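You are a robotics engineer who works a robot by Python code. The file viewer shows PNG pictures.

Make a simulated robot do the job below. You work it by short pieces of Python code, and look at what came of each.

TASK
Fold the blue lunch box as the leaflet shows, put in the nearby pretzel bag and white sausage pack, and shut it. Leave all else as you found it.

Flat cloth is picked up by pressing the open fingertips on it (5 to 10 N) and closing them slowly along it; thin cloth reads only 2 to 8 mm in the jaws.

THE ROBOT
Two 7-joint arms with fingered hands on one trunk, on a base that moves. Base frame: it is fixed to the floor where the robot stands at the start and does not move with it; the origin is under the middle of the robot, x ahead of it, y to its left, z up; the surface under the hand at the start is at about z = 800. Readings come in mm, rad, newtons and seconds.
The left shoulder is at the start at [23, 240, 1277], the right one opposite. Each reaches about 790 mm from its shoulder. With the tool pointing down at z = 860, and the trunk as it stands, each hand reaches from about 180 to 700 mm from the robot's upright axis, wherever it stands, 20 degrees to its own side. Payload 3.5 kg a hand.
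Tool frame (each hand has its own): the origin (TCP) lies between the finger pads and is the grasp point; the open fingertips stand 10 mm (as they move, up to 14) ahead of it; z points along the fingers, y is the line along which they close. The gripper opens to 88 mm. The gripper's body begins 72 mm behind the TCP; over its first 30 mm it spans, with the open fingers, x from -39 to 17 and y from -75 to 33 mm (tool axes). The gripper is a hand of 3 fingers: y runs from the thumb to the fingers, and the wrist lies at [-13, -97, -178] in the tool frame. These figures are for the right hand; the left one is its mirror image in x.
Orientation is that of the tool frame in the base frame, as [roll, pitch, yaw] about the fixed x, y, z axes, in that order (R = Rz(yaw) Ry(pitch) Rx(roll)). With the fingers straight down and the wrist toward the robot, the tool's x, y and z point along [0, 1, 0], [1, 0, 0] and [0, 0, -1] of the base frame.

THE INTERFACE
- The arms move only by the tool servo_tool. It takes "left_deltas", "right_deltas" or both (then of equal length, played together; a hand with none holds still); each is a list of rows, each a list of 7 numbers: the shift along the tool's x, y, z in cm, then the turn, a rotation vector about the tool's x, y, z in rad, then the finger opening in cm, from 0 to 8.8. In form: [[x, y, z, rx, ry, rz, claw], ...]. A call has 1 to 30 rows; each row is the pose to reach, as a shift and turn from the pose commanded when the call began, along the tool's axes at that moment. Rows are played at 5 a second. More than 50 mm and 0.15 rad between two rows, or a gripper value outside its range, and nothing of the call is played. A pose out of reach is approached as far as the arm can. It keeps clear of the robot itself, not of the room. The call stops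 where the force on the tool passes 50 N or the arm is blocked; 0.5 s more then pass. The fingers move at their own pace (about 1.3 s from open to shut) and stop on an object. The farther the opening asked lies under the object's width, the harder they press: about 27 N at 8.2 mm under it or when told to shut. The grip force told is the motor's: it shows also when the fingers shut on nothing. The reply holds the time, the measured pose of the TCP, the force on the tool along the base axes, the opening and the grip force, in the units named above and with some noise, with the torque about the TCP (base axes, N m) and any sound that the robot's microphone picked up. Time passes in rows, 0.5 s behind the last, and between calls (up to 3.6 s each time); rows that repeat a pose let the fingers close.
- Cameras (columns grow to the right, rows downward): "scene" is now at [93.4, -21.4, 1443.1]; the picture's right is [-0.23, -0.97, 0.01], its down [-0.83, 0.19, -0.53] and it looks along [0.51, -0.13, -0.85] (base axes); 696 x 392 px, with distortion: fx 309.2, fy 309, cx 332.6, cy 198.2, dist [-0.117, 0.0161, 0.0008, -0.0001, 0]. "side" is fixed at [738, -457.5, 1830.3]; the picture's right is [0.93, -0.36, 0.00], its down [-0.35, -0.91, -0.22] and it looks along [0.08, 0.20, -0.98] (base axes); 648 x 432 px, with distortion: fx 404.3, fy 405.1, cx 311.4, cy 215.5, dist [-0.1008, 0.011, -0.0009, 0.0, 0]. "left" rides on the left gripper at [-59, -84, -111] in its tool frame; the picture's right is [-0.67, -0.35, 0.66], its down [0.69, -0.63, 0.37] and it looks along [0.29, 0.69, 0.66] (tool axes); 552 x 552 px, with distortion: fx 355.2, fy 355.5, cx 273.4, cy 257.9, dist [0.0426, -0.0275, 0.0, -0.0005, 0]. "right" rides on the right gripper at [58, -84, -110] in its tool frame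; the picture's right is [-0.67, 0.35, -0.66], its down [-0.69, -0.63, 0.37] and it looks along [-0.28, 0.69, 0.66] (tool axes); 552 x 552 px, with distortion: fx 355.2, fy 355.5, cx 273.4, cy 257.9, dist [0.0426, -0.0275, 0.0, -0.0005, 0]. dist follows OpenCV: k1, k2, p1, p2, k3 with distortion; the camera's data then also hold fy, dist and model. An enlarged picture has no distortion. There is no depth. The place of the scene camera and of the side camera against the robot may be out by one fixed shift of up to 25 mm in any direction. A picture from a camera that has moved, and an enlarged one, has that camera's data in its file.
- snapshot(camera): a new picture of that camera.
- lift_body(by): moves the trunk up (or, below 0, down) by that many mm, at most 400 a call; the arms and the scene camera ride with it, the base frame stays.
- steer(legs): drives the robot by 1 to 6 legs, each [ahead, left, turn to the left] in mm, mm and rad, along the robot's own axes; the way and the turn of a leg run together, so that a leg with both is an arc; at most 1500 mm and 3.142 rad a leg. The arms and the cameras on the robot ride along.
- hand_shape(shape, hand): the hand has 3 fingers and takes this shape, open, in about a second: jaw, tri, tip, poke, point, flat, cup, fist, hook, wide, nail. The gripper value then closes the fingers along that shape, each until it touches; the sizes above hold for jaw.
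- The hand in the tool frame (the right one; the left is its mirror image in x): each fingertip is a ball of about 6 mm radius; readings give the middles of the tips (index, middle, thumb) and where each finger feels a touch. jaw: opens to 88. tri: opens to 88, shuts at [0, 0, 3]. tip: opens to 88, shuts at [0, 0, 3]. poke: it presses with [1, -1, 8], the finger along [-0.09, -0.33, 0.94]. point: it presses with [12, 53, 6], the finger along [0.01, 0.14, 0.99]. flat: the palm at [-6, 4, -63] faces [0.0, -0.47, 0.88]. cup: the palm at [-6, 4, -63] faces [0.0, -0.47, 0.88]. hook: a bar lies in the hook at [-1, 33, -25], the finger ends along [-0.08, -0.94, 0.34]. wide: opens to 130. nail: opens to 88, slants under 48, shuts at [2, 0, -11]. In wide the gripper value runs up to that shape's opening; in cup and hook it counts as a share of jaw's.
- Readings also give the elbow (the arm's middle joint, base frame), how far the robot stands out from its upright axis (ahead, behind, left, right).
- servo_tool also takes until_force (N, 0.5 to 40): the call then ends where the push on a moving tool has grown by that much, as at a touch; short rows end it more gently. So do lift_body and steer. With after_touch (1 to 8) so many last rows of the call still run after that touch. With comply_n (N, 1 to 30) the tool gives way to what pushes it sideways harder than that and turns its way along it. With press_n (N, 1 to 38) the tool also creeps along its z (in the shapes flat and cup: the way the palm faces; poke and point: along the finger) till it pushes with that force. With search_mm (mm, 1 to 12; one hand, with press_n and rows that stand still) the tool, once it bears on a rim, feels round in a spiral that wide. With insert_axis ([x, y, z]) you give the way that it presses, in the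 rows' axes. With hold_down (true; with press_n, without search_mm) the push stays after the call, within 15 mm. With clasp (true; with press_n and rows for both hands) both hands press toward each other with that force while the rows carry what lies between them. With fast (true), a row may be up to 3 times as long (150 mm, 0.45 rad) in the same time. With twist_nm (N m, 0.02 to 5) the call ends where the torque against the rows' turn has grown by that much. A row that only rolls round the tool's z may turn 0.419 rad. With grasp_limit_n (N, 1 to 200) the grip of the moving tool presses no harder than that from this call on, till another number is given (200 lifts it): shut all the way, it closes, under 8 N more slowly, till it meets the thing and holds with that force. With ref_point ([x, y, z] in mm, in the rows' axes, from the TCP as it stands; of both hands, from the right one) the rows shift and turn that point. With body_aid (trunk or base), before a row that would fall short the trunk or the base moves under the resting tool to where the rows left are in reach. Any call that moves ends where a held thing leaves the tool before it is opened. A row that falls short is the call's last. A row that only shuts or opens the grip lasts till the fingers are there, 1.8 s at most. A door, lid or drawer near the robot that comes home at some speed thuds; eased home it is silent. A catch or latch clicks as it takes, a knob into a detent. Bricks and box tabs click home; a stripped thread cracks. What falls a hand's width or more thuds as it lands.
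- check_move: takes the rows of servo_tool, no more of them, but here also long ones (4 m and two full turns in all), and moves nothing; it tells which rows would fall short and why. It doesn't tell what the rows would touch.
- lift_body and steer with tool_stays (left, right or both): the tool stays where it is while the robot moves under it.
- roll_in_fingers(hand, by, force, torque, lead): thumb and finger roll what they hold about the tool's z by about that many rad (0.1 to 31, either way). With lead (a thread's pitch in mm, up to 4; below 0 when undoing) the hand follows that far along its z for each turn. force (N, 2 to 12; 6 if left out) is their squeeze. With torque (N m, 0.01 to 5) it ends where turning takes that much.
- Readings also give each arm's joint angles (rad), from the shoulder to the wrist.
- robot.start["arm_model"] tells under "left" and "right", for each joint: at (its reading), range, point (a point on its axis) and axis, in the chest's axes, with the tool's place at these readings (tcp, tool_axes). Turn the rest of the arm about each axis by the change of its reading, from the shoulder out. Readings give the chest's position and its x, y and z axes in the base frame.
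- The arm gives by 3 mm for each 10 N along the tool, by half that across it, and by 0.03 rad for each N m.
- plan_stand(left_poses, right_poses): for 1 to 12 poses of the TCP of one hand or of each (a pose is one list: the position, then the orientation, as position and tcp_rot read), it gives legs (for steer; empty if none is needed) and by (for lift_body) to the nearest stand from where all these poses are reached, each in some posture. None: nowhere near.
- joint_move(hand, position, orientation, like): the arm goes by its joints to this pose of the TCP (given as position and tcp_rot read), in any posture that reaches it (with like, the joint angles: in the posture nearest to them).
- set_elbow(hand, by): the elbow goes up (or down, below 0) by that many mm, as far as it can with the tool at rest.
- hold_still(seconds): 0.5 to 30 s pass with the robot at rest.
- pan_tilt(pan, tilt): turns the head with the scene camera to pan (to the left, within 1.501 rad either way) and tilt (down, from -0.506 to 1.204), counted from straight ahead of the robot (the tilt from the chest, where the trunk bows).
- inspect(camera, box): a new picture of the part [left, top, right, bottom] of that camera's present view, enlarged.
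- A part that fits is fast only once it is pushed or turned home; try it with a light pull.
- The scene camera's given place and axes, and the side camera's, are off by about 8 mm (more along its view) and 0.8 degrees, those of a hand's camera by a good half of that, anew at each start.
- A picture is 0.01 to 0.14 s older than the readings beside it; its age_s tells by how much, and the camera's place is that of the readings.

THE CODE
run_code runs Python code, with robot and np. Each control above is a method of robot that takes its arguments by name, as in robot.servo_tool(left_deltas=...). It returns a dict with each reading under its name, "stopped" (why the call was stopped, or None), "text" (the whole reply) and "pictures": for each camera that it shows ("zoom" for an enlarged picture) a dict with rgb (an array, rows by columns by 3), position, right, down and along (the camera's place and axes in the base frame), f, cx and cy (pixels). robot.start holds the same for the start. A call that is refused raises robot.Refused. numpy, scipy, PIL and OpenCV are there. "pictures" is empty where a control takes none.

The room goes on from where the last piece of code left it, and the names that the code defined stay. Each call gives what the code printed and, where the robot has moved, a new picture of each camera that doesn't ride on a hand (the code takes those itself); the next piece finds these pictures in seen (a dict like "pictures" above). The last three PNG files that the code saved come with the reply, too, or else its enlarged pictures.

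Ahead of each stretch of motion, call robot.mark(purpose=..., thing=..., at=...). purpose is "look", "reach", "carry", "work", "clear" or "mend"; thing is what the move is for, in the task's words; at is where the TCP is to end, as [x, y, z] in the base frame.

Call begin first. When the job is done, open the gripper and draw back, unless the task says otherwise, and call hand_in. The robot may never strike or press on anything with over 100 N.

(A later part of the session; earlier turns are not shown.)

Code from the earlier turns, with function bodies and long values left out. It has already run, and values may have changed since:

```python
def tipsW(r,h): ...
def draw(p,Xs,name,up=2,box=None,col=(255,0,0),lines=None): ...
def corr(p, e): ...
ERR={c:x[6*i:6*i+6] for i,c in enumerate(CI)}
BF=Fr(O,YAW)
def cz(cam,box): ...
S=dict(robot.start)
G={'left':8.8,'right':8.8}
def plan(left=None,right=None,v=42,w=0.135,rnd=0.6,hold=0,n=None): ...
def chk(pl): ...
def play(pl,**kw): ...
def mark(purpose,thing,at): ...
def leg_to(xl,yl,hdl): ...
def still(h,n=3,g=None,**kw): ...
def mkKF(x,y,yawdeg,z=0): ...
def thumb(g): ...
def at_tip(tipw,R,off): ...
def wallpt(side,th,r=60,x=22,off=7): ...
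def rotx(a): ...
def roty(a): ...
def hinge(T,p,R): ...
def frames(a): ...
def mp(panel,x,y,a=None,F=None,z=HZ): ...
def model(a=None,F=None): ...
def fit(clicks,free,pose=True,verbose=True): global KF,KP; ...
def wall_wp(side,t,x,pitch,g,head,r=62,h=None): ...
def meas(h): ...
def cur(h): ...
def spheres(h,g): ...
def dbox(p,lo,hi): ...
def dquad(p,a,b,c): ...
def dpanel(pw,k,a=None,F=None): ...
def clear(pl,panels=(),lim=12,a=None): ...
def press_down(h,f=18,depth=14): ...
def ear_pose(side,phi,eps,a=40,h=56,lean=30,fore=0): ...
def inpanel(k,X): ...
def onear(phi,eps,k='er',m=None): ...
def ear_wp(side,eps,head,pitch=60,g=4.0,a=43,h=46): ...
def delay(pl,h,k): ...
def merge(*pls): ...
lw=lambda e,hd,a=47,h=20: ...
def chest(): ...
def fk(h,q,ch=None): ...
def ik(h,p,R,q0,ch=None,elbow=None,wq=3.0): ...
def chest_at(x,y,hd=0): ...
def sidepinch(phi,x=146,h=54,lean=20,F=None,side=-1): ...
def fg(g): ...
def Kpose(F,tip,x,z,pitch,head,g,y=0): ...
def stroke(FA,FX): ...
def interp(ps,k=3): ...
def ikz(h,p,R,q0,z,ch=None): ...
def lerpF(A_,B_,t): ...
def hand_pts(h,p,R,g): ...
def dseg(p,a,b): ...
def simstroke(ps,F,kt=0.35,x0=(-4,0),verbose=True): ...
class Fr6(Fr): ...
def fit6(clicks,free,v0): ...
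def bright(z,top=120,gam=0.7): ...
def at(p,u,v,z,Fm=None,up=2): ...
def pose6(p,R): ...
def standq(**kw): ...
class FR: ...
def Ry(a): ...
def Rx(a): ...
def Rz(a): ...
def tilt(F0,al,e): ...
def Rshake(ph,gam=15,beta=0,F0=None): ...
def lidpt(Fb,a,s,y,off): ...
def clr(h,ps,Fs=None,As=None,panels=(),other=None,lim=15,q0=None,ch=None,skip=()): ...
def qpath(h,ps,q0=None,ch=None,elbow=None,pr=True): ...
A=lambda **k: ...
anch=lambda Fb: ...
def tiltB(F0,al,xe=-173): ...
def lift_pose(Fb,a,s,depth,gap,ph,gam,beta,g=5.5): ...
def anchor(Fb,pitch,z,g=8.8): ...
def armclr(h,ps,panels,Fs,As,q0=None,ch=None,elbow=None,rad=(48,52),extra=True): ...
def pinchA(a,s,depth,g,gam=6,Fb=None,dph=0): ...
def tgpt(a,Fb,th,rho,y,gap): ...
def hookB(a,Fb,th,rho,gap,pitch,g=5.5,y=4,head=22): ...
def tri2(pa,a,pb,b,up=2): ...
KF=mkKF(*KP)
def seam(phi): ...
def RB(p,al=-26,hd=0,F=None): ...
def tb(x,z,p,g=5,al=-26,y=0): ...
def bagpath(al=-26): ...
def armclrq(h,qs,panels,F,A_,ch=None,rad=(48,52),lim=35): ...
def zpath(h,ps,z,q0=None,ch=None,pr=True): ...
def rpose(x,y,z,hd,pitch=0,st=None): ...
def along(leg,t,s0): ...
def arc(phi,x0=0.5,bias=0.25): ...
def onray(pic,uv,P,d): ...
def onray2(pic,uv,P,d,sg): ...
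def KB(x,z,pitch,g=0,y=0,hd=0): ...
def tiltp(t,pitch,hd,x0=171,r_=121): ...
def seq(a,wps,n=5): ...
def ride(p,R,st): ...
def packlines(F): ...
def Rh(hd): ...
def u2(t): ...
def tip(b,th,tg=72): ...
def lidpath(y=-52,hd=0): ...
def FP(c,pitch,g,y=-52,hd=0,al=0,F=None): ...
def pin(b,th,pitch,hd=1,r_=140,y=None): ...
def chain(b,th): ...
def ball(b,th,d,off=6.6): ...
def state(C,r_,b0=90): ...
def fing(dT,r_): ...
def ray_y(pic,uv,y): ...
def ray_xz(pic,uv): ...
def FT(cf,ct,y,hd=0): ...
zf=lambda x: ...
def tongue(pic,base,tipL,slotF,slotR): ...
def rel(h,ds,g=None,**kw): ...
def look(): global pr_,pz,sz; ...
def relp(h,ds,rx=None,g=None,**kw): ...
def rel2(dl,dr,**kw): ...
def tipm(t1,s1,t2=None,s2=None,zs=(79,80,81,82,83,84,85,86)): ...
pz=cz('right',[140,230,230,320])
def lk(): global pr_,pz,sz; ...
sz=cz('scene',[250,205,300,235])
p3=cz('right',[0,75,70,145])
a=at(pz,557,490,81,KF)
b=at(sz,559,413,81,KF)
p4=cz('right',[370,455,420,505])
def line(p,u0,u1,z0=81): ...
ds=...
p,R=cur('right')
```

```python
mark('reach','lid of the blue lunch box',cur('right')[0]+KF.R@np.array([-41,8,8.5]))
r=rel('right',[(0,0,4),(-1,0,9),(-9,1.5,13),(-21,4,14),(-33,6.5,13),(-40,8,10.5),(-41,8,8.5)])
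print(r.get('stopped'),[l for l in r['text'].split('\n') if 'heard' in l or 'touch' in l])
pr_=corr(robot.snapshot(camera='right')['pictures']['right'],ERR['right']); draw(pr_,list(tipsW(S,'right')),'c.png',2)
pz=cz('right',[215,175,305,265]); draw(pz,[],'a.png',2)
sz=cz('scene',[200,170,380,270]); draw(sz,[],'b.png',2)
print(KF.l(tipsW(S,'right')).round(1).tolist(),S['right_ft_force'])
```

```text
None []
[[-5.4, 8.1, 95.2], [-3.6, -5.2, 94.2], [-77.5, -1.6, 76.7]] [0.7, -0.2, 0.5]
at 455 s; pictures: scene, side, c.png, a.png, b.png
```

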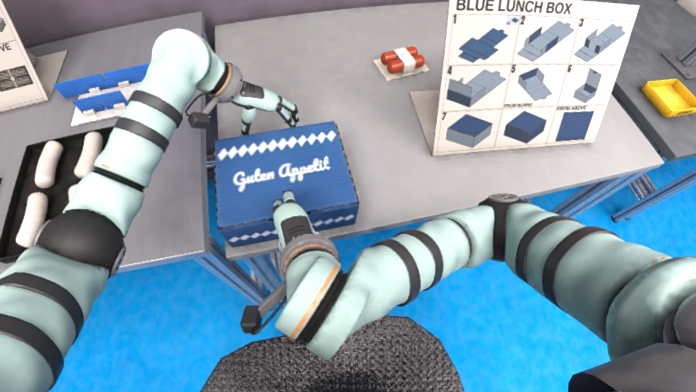

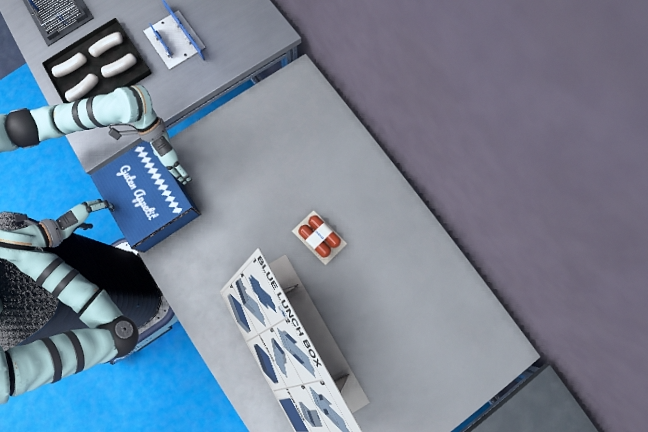

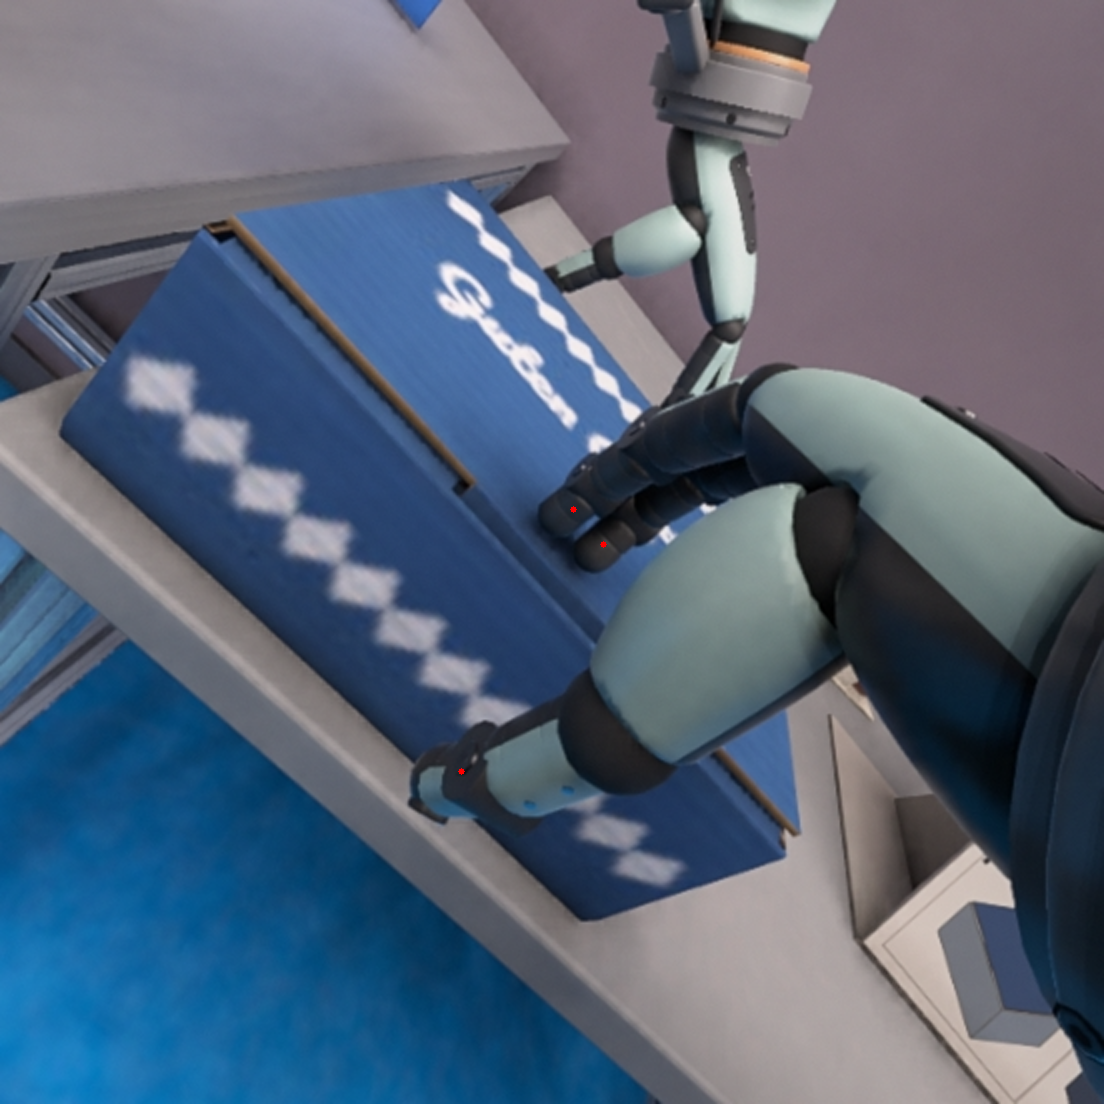

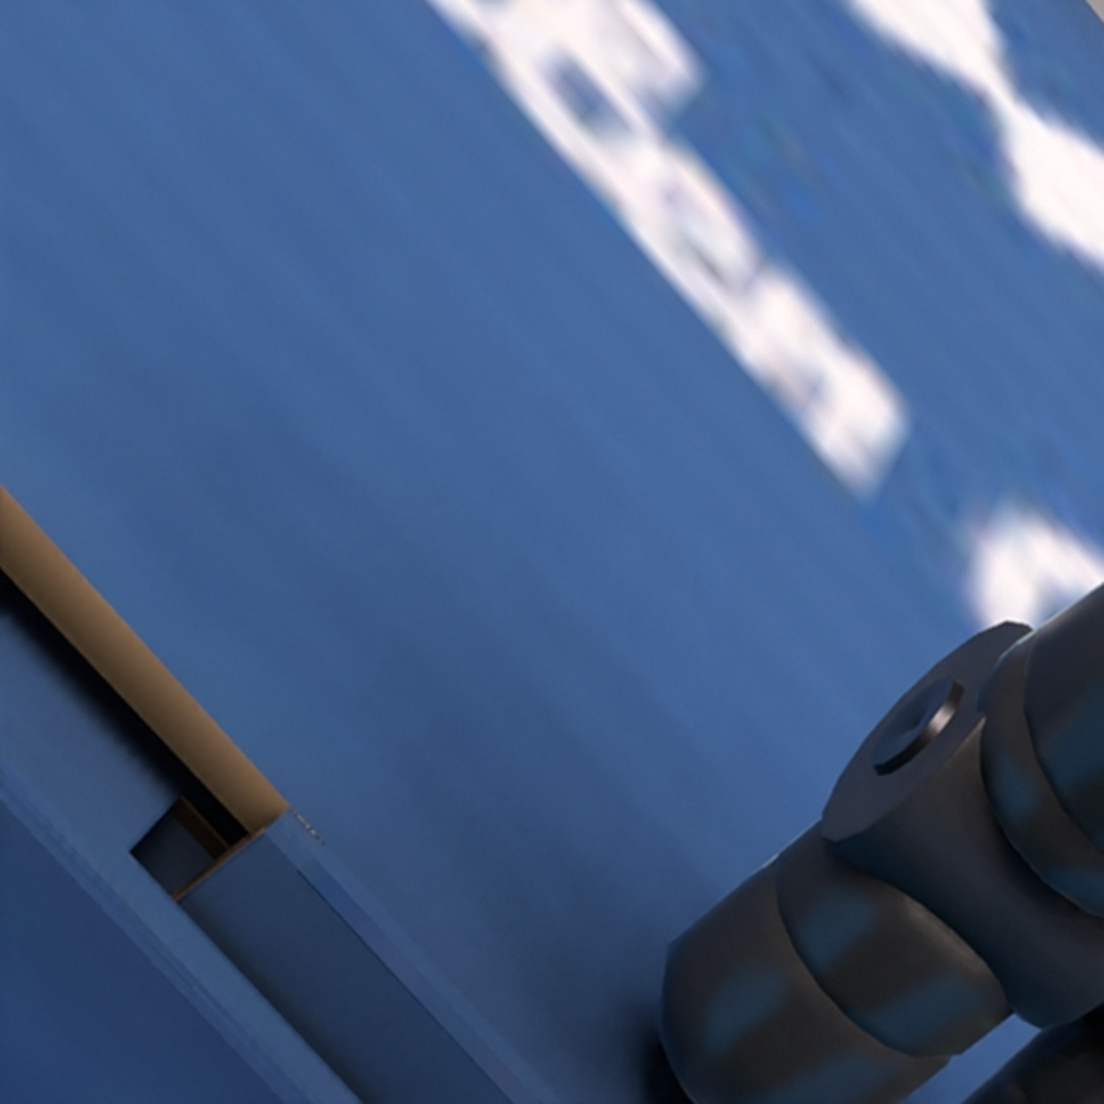

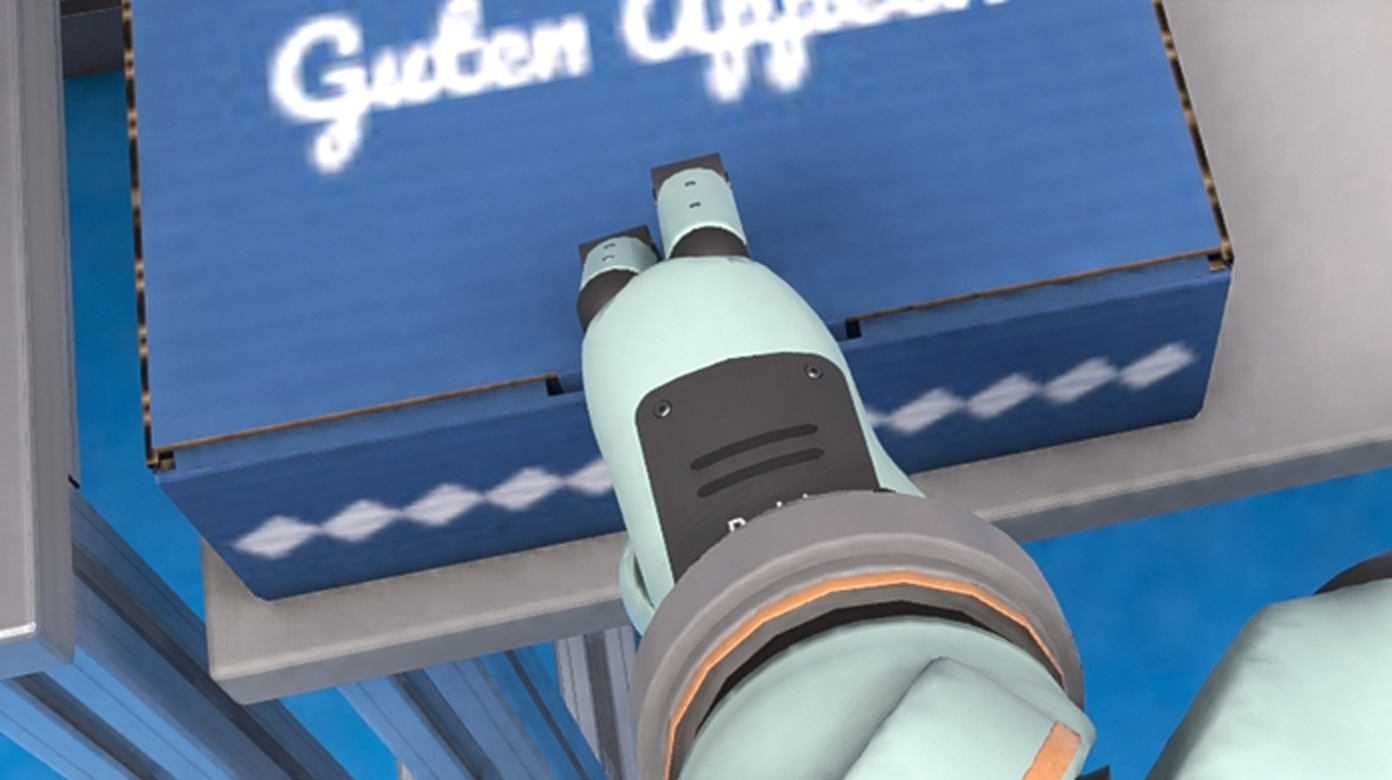

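```python
mark('work','lid of the blue lunch box',cur('right')[0]+KF.R@np.array([0,0,-5]))
r=rel('right',[(0,0,-2),(0,0,-4.5),(0,0,-7),(0,0,-9.5),(0,0,-12),(0,0,-13.5),(0,0,-14.5),(0,0,-14.5),(0,0,-14.5)])
print(r.get('stopped'),[l for l in r['text'].split('\n') if 'heard' in l or 'touch' in l])
def lk2():
    global pr_,pz,sz
    pr_=corr(robot.snapshot(camera='right')['pictures']['right'],ERR['right']); draw(pr_,list(tipsW(S,'right')),'c.png',2)
    pz=cz('right',[200,200,290,290]); draw(pz,[],'a.png',2)
    sz=cz('right',[85,80,145,140]); draw(sz,[],'b.png',2)
    print(KF.l(tipsW(S,'right')).round(1).tolist(),(np.array(S['right_mean force'])@KF.R).round(1),S['right_ft_force'])
lk2()
```

```text
None ['right_touch: [[6.0, 37.1, 8.8], [-8.2, 38.2, 8.8], -]']
[[-6.7, 9.3, 89.9], [-5.4, -5.9, 91.0], [-78.3, -0.2, 69.5]] [-5.1 -3.  24.4] [-3.7, -4.2, 24.6]
at 458 s; pictures: scene, side, c.png, a.png, b.png
```

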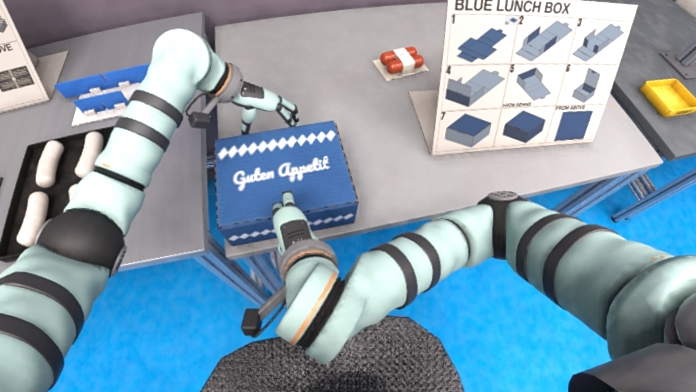

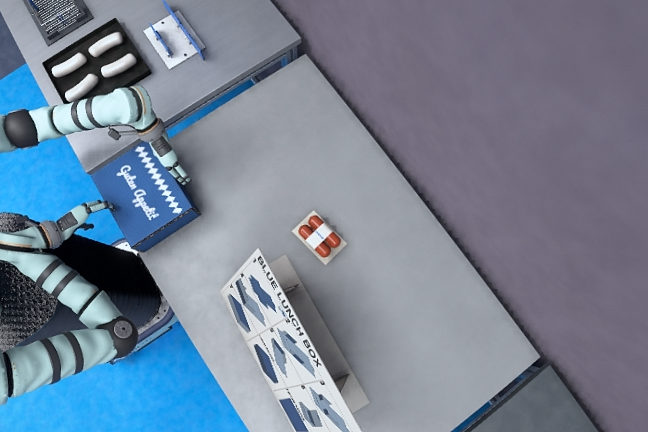

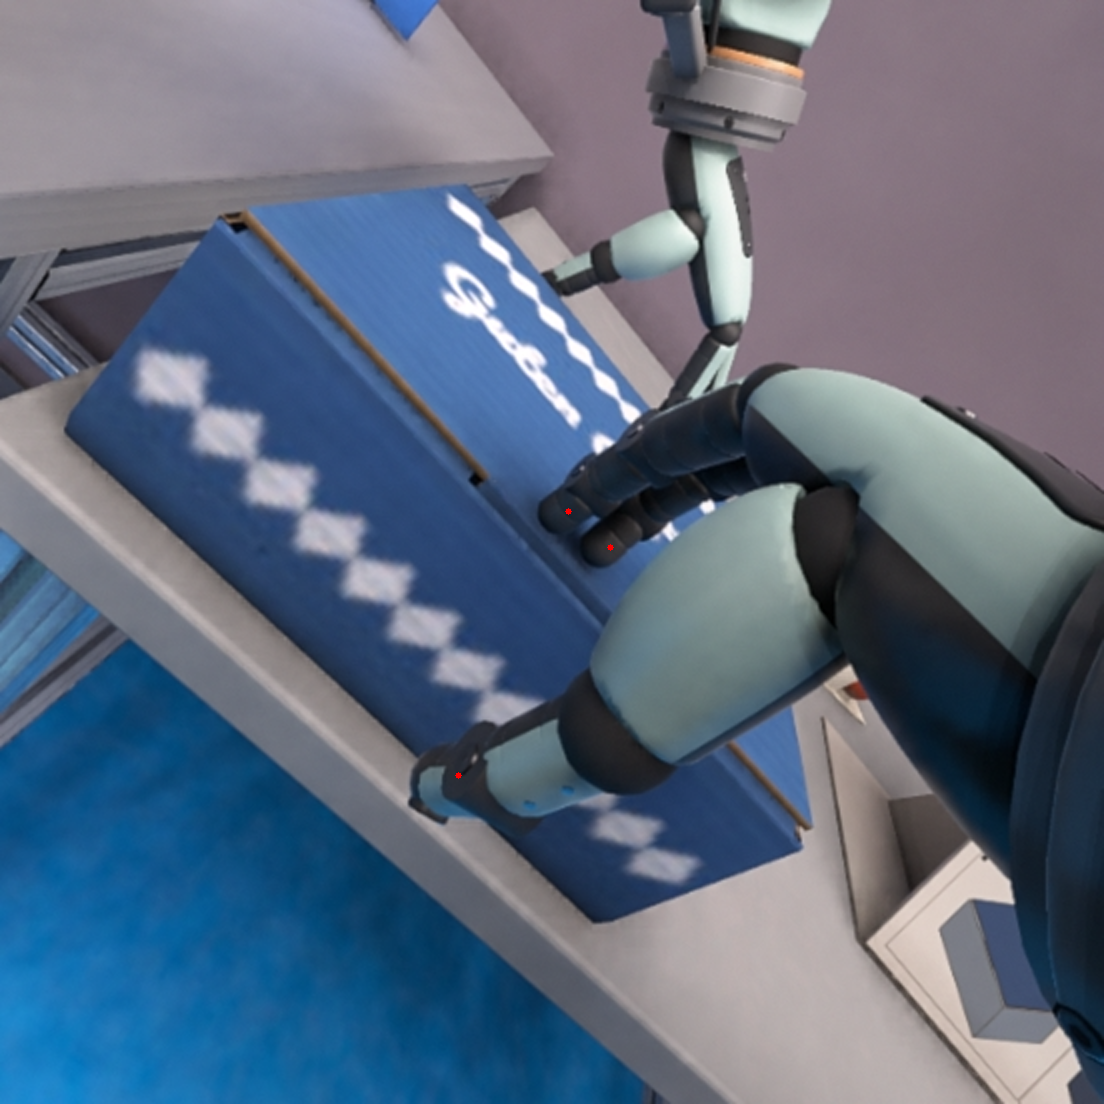

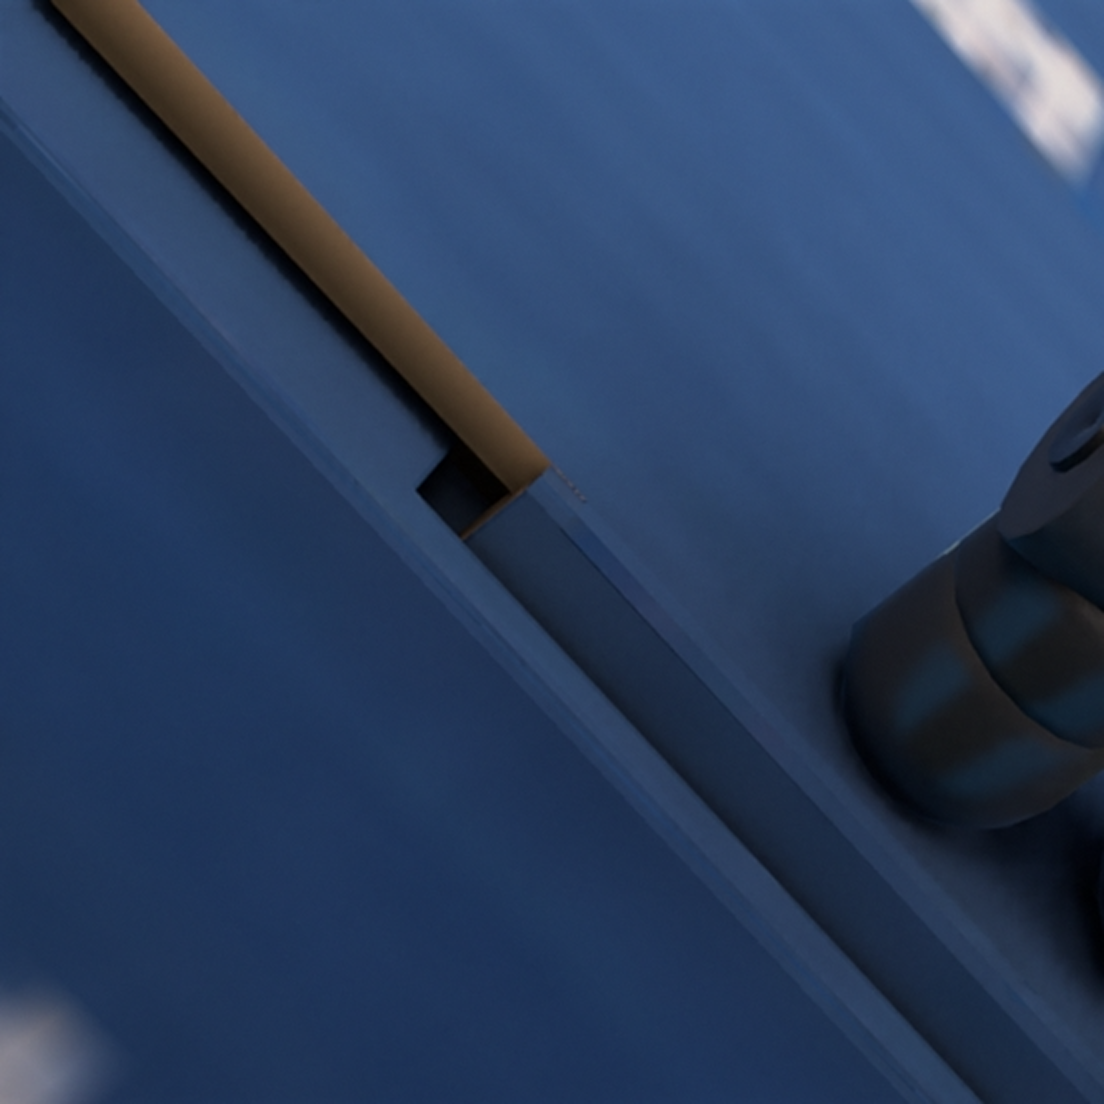

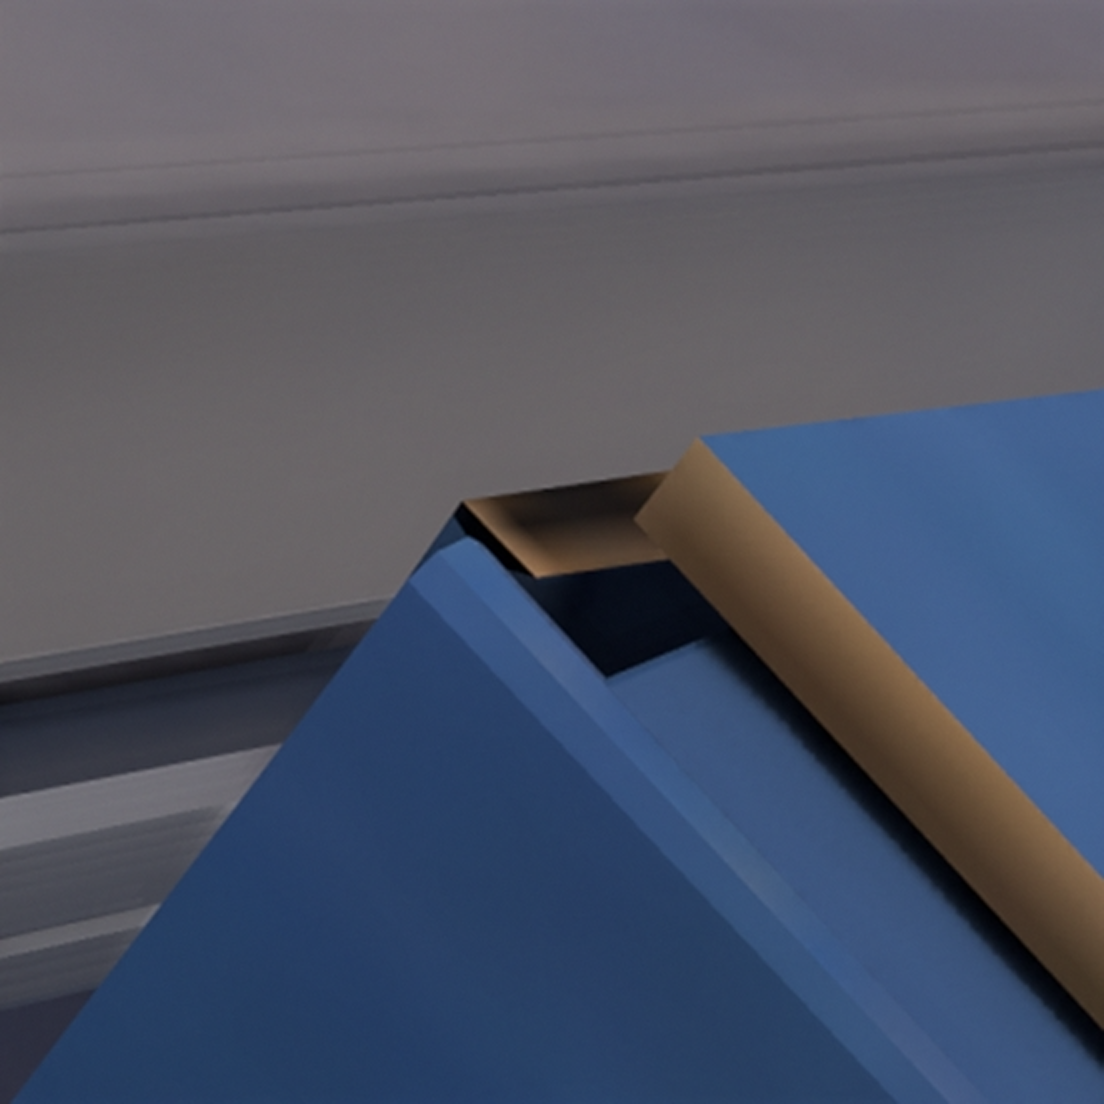

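```python
line(sz,(608,679),(700,640)); line(sz,(536,578),(668,560),78.8); line(sz,(699,437),(1100,390),85.5)
a=at(pz,417,490,81,KF)
for z in (82,83,84,85,86): print(z,'lid under',(at(pz,511,492,z,KF)-a).round(1),'top',(at(pz,551,464,z,KF)-a).round(1))
```

```text
from [-19.4 106.5  81. ]
  dz -1 [ 6.54  1.2  -1.  ]
  dz 0 [4.67 0.56 0.  ]
  dz 0.5 [3.74 0.24 0.5 ]
  dz 1 [ 2.81 -0.08  1.  ]
  dz 1.5 [ 1.87 -0.4   1.5 ]
  dz 2 [ 0.94 -0.72  2.  ]
from [-14.6 110.8  78.8]
  dz -1 [ 7.5   0.59 -1.  ]
  dz 0 [ 5.62 -0.07  0.  ]
  dz 0.5 [ 4.67 -0.41  0.5 ]
  dz 1 [ 3.73 -0.74  1.  ]
  dz 1.5 [ 2.79 -1.07  1.5 ]
  dz 2 [ 1.84 -1.41  2.  ]
from [-16.3 109.2  85.5]
  dz -1 [20.84  0.56 -1.  ]
  dz 0 [18.65 -0.14  0.  ]
  dz 0.5 [17.55 -0.49  0.5 ]
  dz 1 [16.46 -0.84  1.  ]
  dz 1.5 [15.36 -1.2   1.5 ]
  dz 2 [14.27 -1.55  2.  ]
82 lid under [ 3.8 -3.   1. ] top [ 8.1 -3.7  1. ]
83 lid under [ 1.9 -2.7  2. ] top [ 6.2 -3.5  2. ]
84 lid under [ 0.1 -2.4  3. ] top [ 4.2 -3.2  3. ]
85 lid under [-1.8 -2.1  4. ] top [ 2.3 -2.9  4. ]
86 lid under [-3.7 -1.8  5. ] top [ 0.3 -2.6  5. ]
at 458 s; pictures: none, as the robot has not moved
```

```python
import os,time
for k,v in list(globals().items()):
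    if isinstance(v,dict):
        if 'rgb' in v: print('pic',k,v['rgb'].shape,BF.l(np.array(v['position'])).round(0),round(v['f']))
        elif 'text' in v: print('reply',k,v.get('time_s'),[l for l in v['text'].split('\n') if 'heard' in l],list(v.get('pictures',{}).keys()))
        elif any(isinstance(x,dict) and 'rgb' in x for x in v.values()): print('pics',k,list(v.keys()))
    if isinstance(v,(list,tuple)) and len(v) and isinstance(v[0],dict): print('list',k,len(v))
print([(f,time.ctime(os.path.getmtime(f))) for f in sorted(os.listdir('.'),key=os.path.getmtime)])
```

```text
pics seen ['scene', 'side']
reply r 457.6 [] []
pic zs (390, 696, 3) [-404.  168.  642.] 553
pic zd (436, 648, 3) [ 118. -409. 1029.] 811
pic B (436, 648, 3) [ 118. -409. 1029.] 1070
pic L0 (552, 552, 3) [-182.  210.  321.] 355
pic R0 (552, 552, 3) [-242.  -39.  235.] 355
pics cams ['A', 'B', 'C', 'L', 'R']
pic zr (552, 552, 3) [-242.  -39.  235.] 707
pic zl (552, 552, 3) [-182.  210.  321.] 621
pic z3 (552, 552, 3) [-254.   60.  126.] 359
pic z4 (436, 648, 3) [ 118. -409. 1029.] 2287
pic z5 (436, 648, 3) [ 118. -409. 1029.] 2398
pic S0 (436, 648, 3) [ 122. -393. 1044.] 435
pic S1 (436, 648, 3) [ 122. -393. 1044.] 661
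pic cc (390, 696, 3) [-384.  182.  637.] 633
pic sc (392, 696, 3) [-540.   -7.  530.] 309
pic c2 (390, 696, 3) [-404.  168.  642.] 2308
pic sd (436, 648, 3) [ 122. -393. 1044.] 838
pic z6 (436, 648, 3) [ 122. -393. 1044.] 745
reply S 457.6 [] ['scene', 'right', 'left', 'side']
pic z_ (390, 696, 3) [-472.  -81.  531.] 383
pic z2 (552, 552, 3) [-236.  121.  195.] 3289
pic pc (392, 696, 3) [-383.  -57.  537.] 309
pic n1 (390, 696, 3) [-543.   -9.  530.] 534
pic n2 (436, 648, 3) [ 122. -393. 1044.] 910
pic p1 (390, 696, 3) [-368.  -39.  531.] 339
pic p2 (436, 648, 3) [ 122. -393. 1044.] 1414
pic pl_ (552, 552, 3) [-14. 163. 169.] 355
pic z1 (552, 552, 3) [-266.  -27.  196.] 788
pic z1b (552, 552, 3) [-145.  -97.  155.] 3293
pic p3 (552, 552, 3) [-269.  124.  167.] 2841
pic p4 (552, 552, 3) [-269.  124.  167.] 3963
pic bagL (552, 552, 3) [ 76. 156. 281.] 1796
pic bagR0 (552, 552, 3) [ -8.  17. 359.] 359
pic p5 (552, 552, 3) [-85.  27. 294.] 658
pic bagS (436, 648, 3) [ 122. -393. 1044.] 1945
pic packL (552, 552, 3) [ 76. 156. 281.] 2630
pic packS (436, 648, 3) [ 122. -393. 1044.] 2138
pic ps_ (390, 696, 3) [-368.   70.  529.] 726
pic pd_ (436, 648, 3) [ 122. -393. 1044.] 2065
pic pr_ (552, 552, 3) [-313.  132.  164.] 355
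pic packS_ (436, 648, 3) [ 122. -393. 1044.] 2138
pic bagS_ (436, 648, 3) [ 122. -393. 1044.] 1945
pic sm (436, 648, 3) [ 122. -393. 1044.] 2350
pic pz (552, 552, 3) [-313.  132.  164.] 2181
pic pd2 (436, 648, 3) [ 122. -393. 1044.] 2180
pic sz (552, 552, 3) [-313.  132.  164.] 3312
pic pz2 (552, 552, 3) [-267.  122.  189.] 1788
pic s3 (390, 696, 3) [-367.   69.  529.] 3738
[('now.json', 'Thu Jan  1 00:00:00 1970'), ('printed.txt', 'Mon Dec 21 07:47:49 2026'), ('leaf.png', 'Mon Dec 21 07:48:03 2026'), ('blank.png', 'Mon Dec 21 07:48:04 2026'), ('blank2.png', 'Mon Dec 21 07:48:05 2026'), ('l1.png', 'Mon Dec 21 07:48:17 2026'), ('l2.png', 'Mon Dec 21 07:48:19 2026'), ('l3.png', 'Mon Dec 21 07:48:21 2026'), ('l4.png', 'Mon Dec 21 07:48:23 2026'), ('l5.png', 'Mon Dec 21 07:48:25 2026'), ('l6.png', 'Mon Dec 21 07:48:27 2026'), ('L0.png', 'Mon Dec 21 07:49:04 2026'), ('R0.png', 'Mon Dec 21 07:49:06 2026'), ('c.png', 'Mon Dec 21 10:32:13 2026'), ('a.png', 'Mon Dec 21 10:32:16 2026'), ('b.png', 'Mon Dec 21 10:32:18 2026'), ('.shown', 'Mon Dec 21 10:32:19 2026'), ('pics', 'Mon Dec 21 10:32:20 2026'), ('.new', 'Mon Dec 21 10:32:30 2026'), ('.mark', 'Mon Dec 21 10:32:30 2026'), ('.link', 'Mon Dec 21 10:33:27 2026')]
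at 458 s; pictures: none, as the robot has not moved
```

```python
from PIL import Image, ImageDraw
def sheet(ps,name,W=552):
    ims=[]
    for k in ps:
        im=Image.fromarray(np.array(globals()[k]['rgb']).astype('uint8')); im=im.resize((W,int(im.height*W/im.width))); ImageDraw.Draw(im).text((5,5),k,fill=(255,255,0)); ims.append(im)
    sh=Image.new('RGB',(W*3,552*((len(ims)+2)//3)))
    for i,im in enumerate(ims): sh.paste(im,((i%3)*W,(i//3)*552))
    sh.save(name)
sheet(['pl_','z1','z1b','p5','bagR0','pc'],'a.png'); sheet(['p1','p2','ps_','pd_','sm','pd2'],'b.png')
fs=sorted(os.listdir('pics'),key=lambda f:os.path.getmtime('pics/'+f)); print(len(fs)); print(fs[:10],fs[-10:])
```

```text
1272
['011_zoom.png', '001_scene.png', '122_zoom.png', '643_side.png', '366_zoom.png', '624_zoom.json', '458_zoom.json', '308_scene.json', '681_zoom.json', '482_zoom.json'] ['298_scene.json', '555_scene.png', '082_scene.json', '149_zoom.png', '092_scene.json', '664_side.png', '346_zoom.json', '542_zoom.png', '620_scene.png', '123_zoom.png']
at 458 s; pictures: a.png, b.png
```

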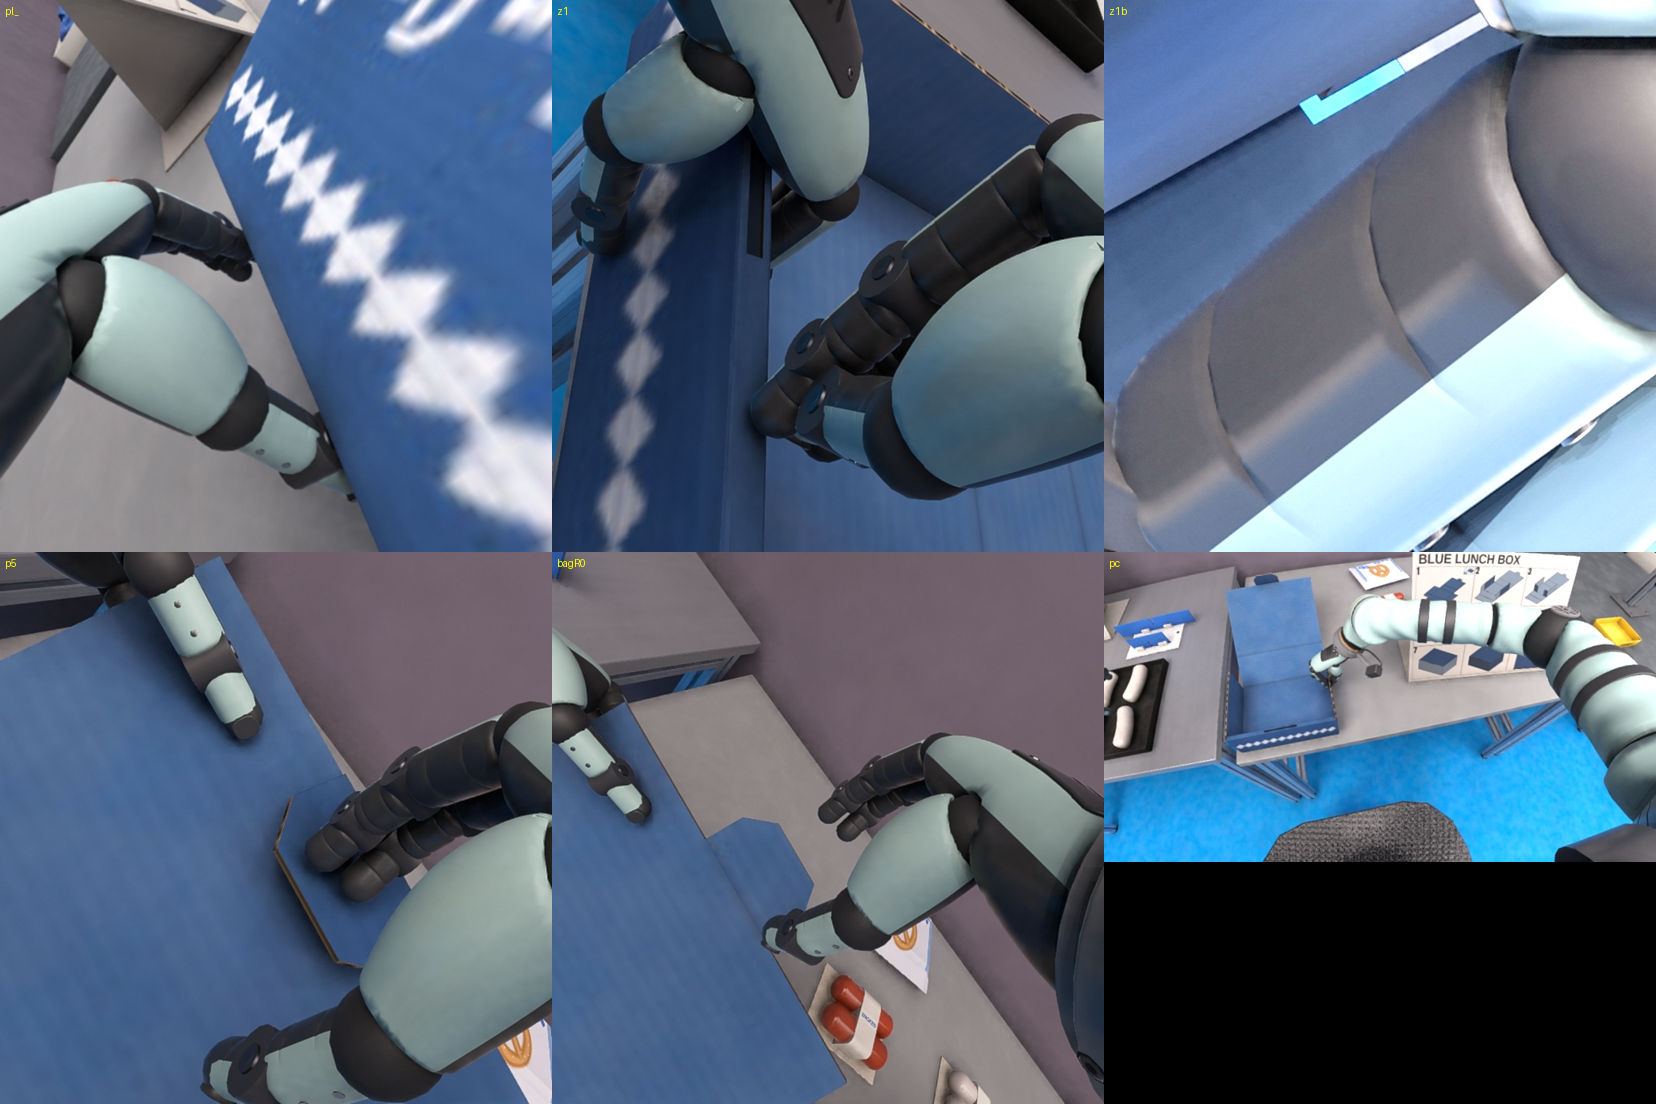

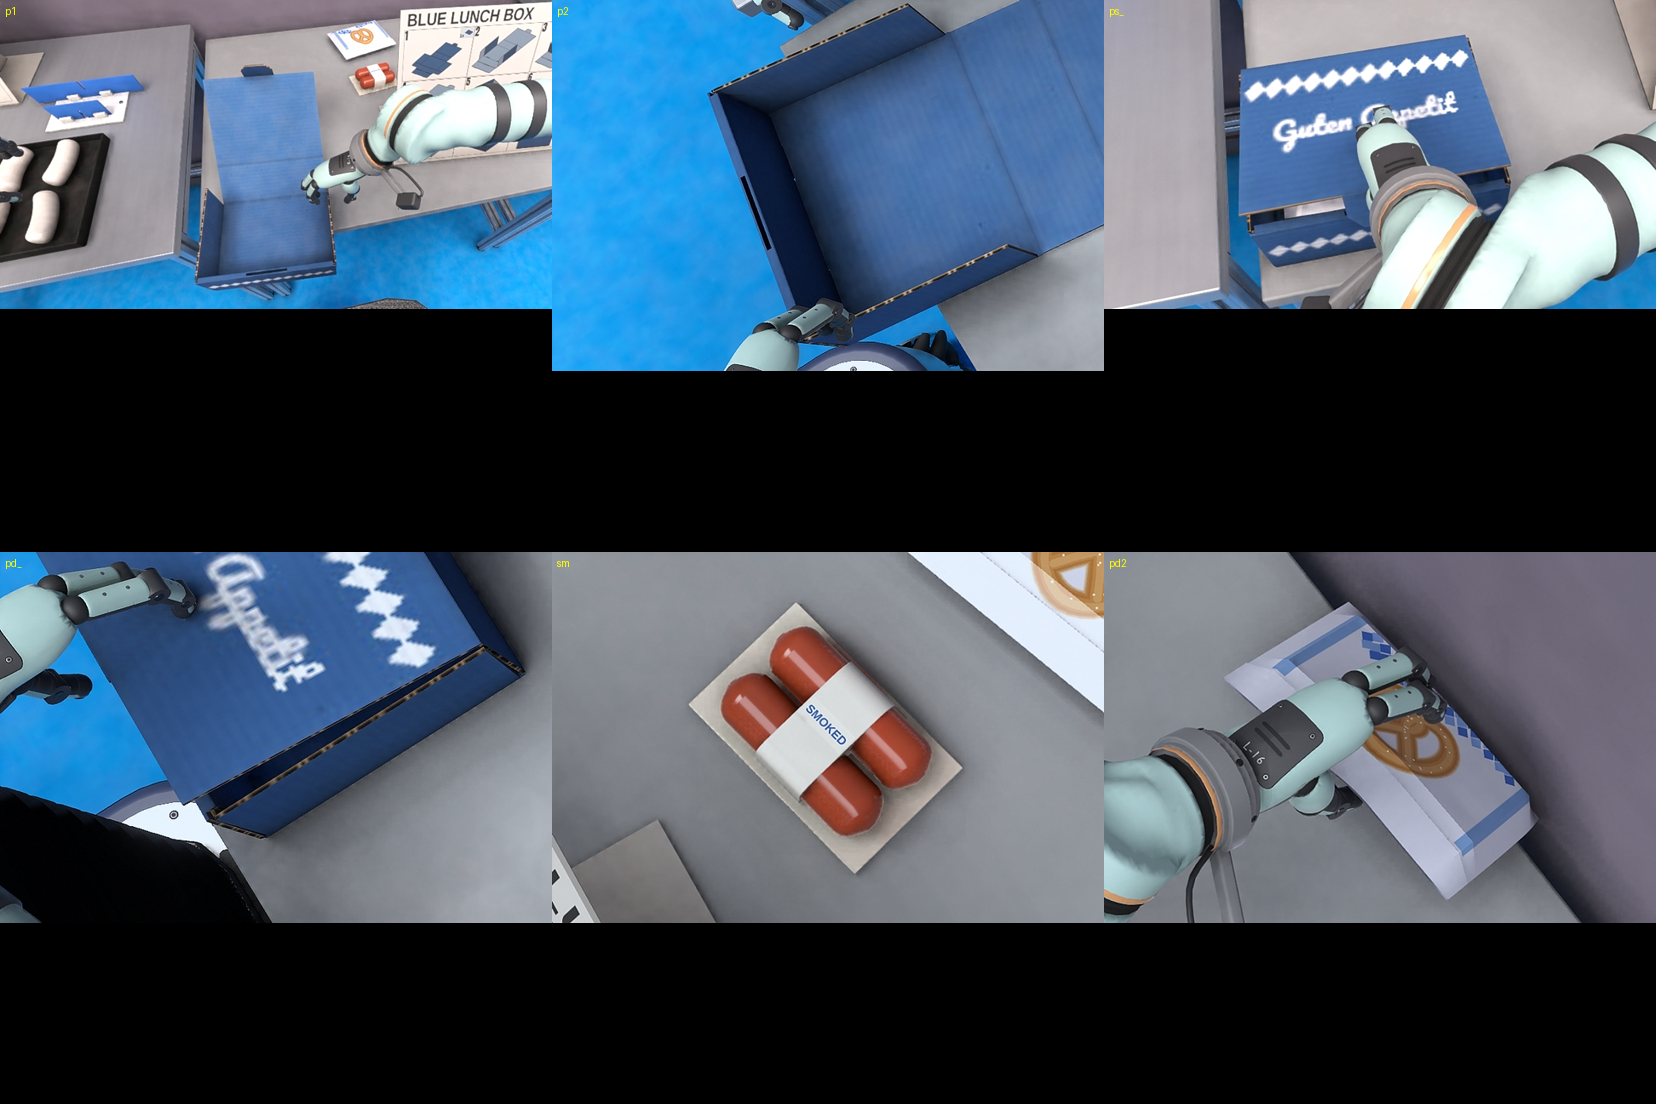

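```python
pn=sorted(f for f in os.listdir('pics') if f.endswith('.png')); print(len(pn),pn[-3:])
def find(k):
    t=np.array(globals()[k]['rgb'])
    for f in pn:
        im=Image.open('pics/'+f)
        if im.size==(t.shape[1],t.shape[0]) and np.abs(np.array(im.convert('RGB'))[::20,::20].astype(int)-t[::20,::20]).mean()<0.5: return f
print({k:find(k) for k in('z1','z1b','p1','p2','pc','p5','bagR0')})
def sheet2(fl,name,W=330,nc=5):
    sh=Image.new('RGB',(W*nc,W*((len(fl)+nc-1)//nc)))
    for i,f in enumerate(fl):
        im=Image.open('pics/'+f).convert('RGB'); im=im.resize((W,int(im.height*W/im.width))); ImageDraw.Draw(im).text((5,5),f,fill=(255,255,0)); sh.paste(im,((i%nc)*W,(i//nc)*W))
    sh.save(name)
f0=find('z1b'); i0=pn.index(f0)
fl=[f for f in pn[i0-6:] if 'scene' not in f and 'side' not in f][:40]
sheet2(fl[:20],'a.png'); sheet2(fl[20:],'b.png')
```

```text
636 ['754_zoom.png', '755_scene.png', '755_side.png']
{'z1': '354_zoom.png', 'z1b': None, 'p1': '466_zoom.png', 'p2': '380_zoom.png', 'pc': '484_scene.png', 'p5': '428_zoom.png', 'bagR0': '418_zoom.png'}
Traceback (most recent call last):
  File "code237", line 13, in <module>
    f0=find('z1b'); i0=pn.index(f0)
                       ~~~~~~~~^^^^
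ValueError: None is not in list
at 458 s; pictures: none, as the robot has not moved
```

```python
i0=pn.index('354_zoom.png')
fl=[f for f in pn[i0-14:] if 'scene' not in f and 'side' not in f][:40]
sheet2(fl[:20],'a.png'); sheet2(fl[20:],'b.png')
```

```text
at 458 s; pictures: a.png, b.png
```

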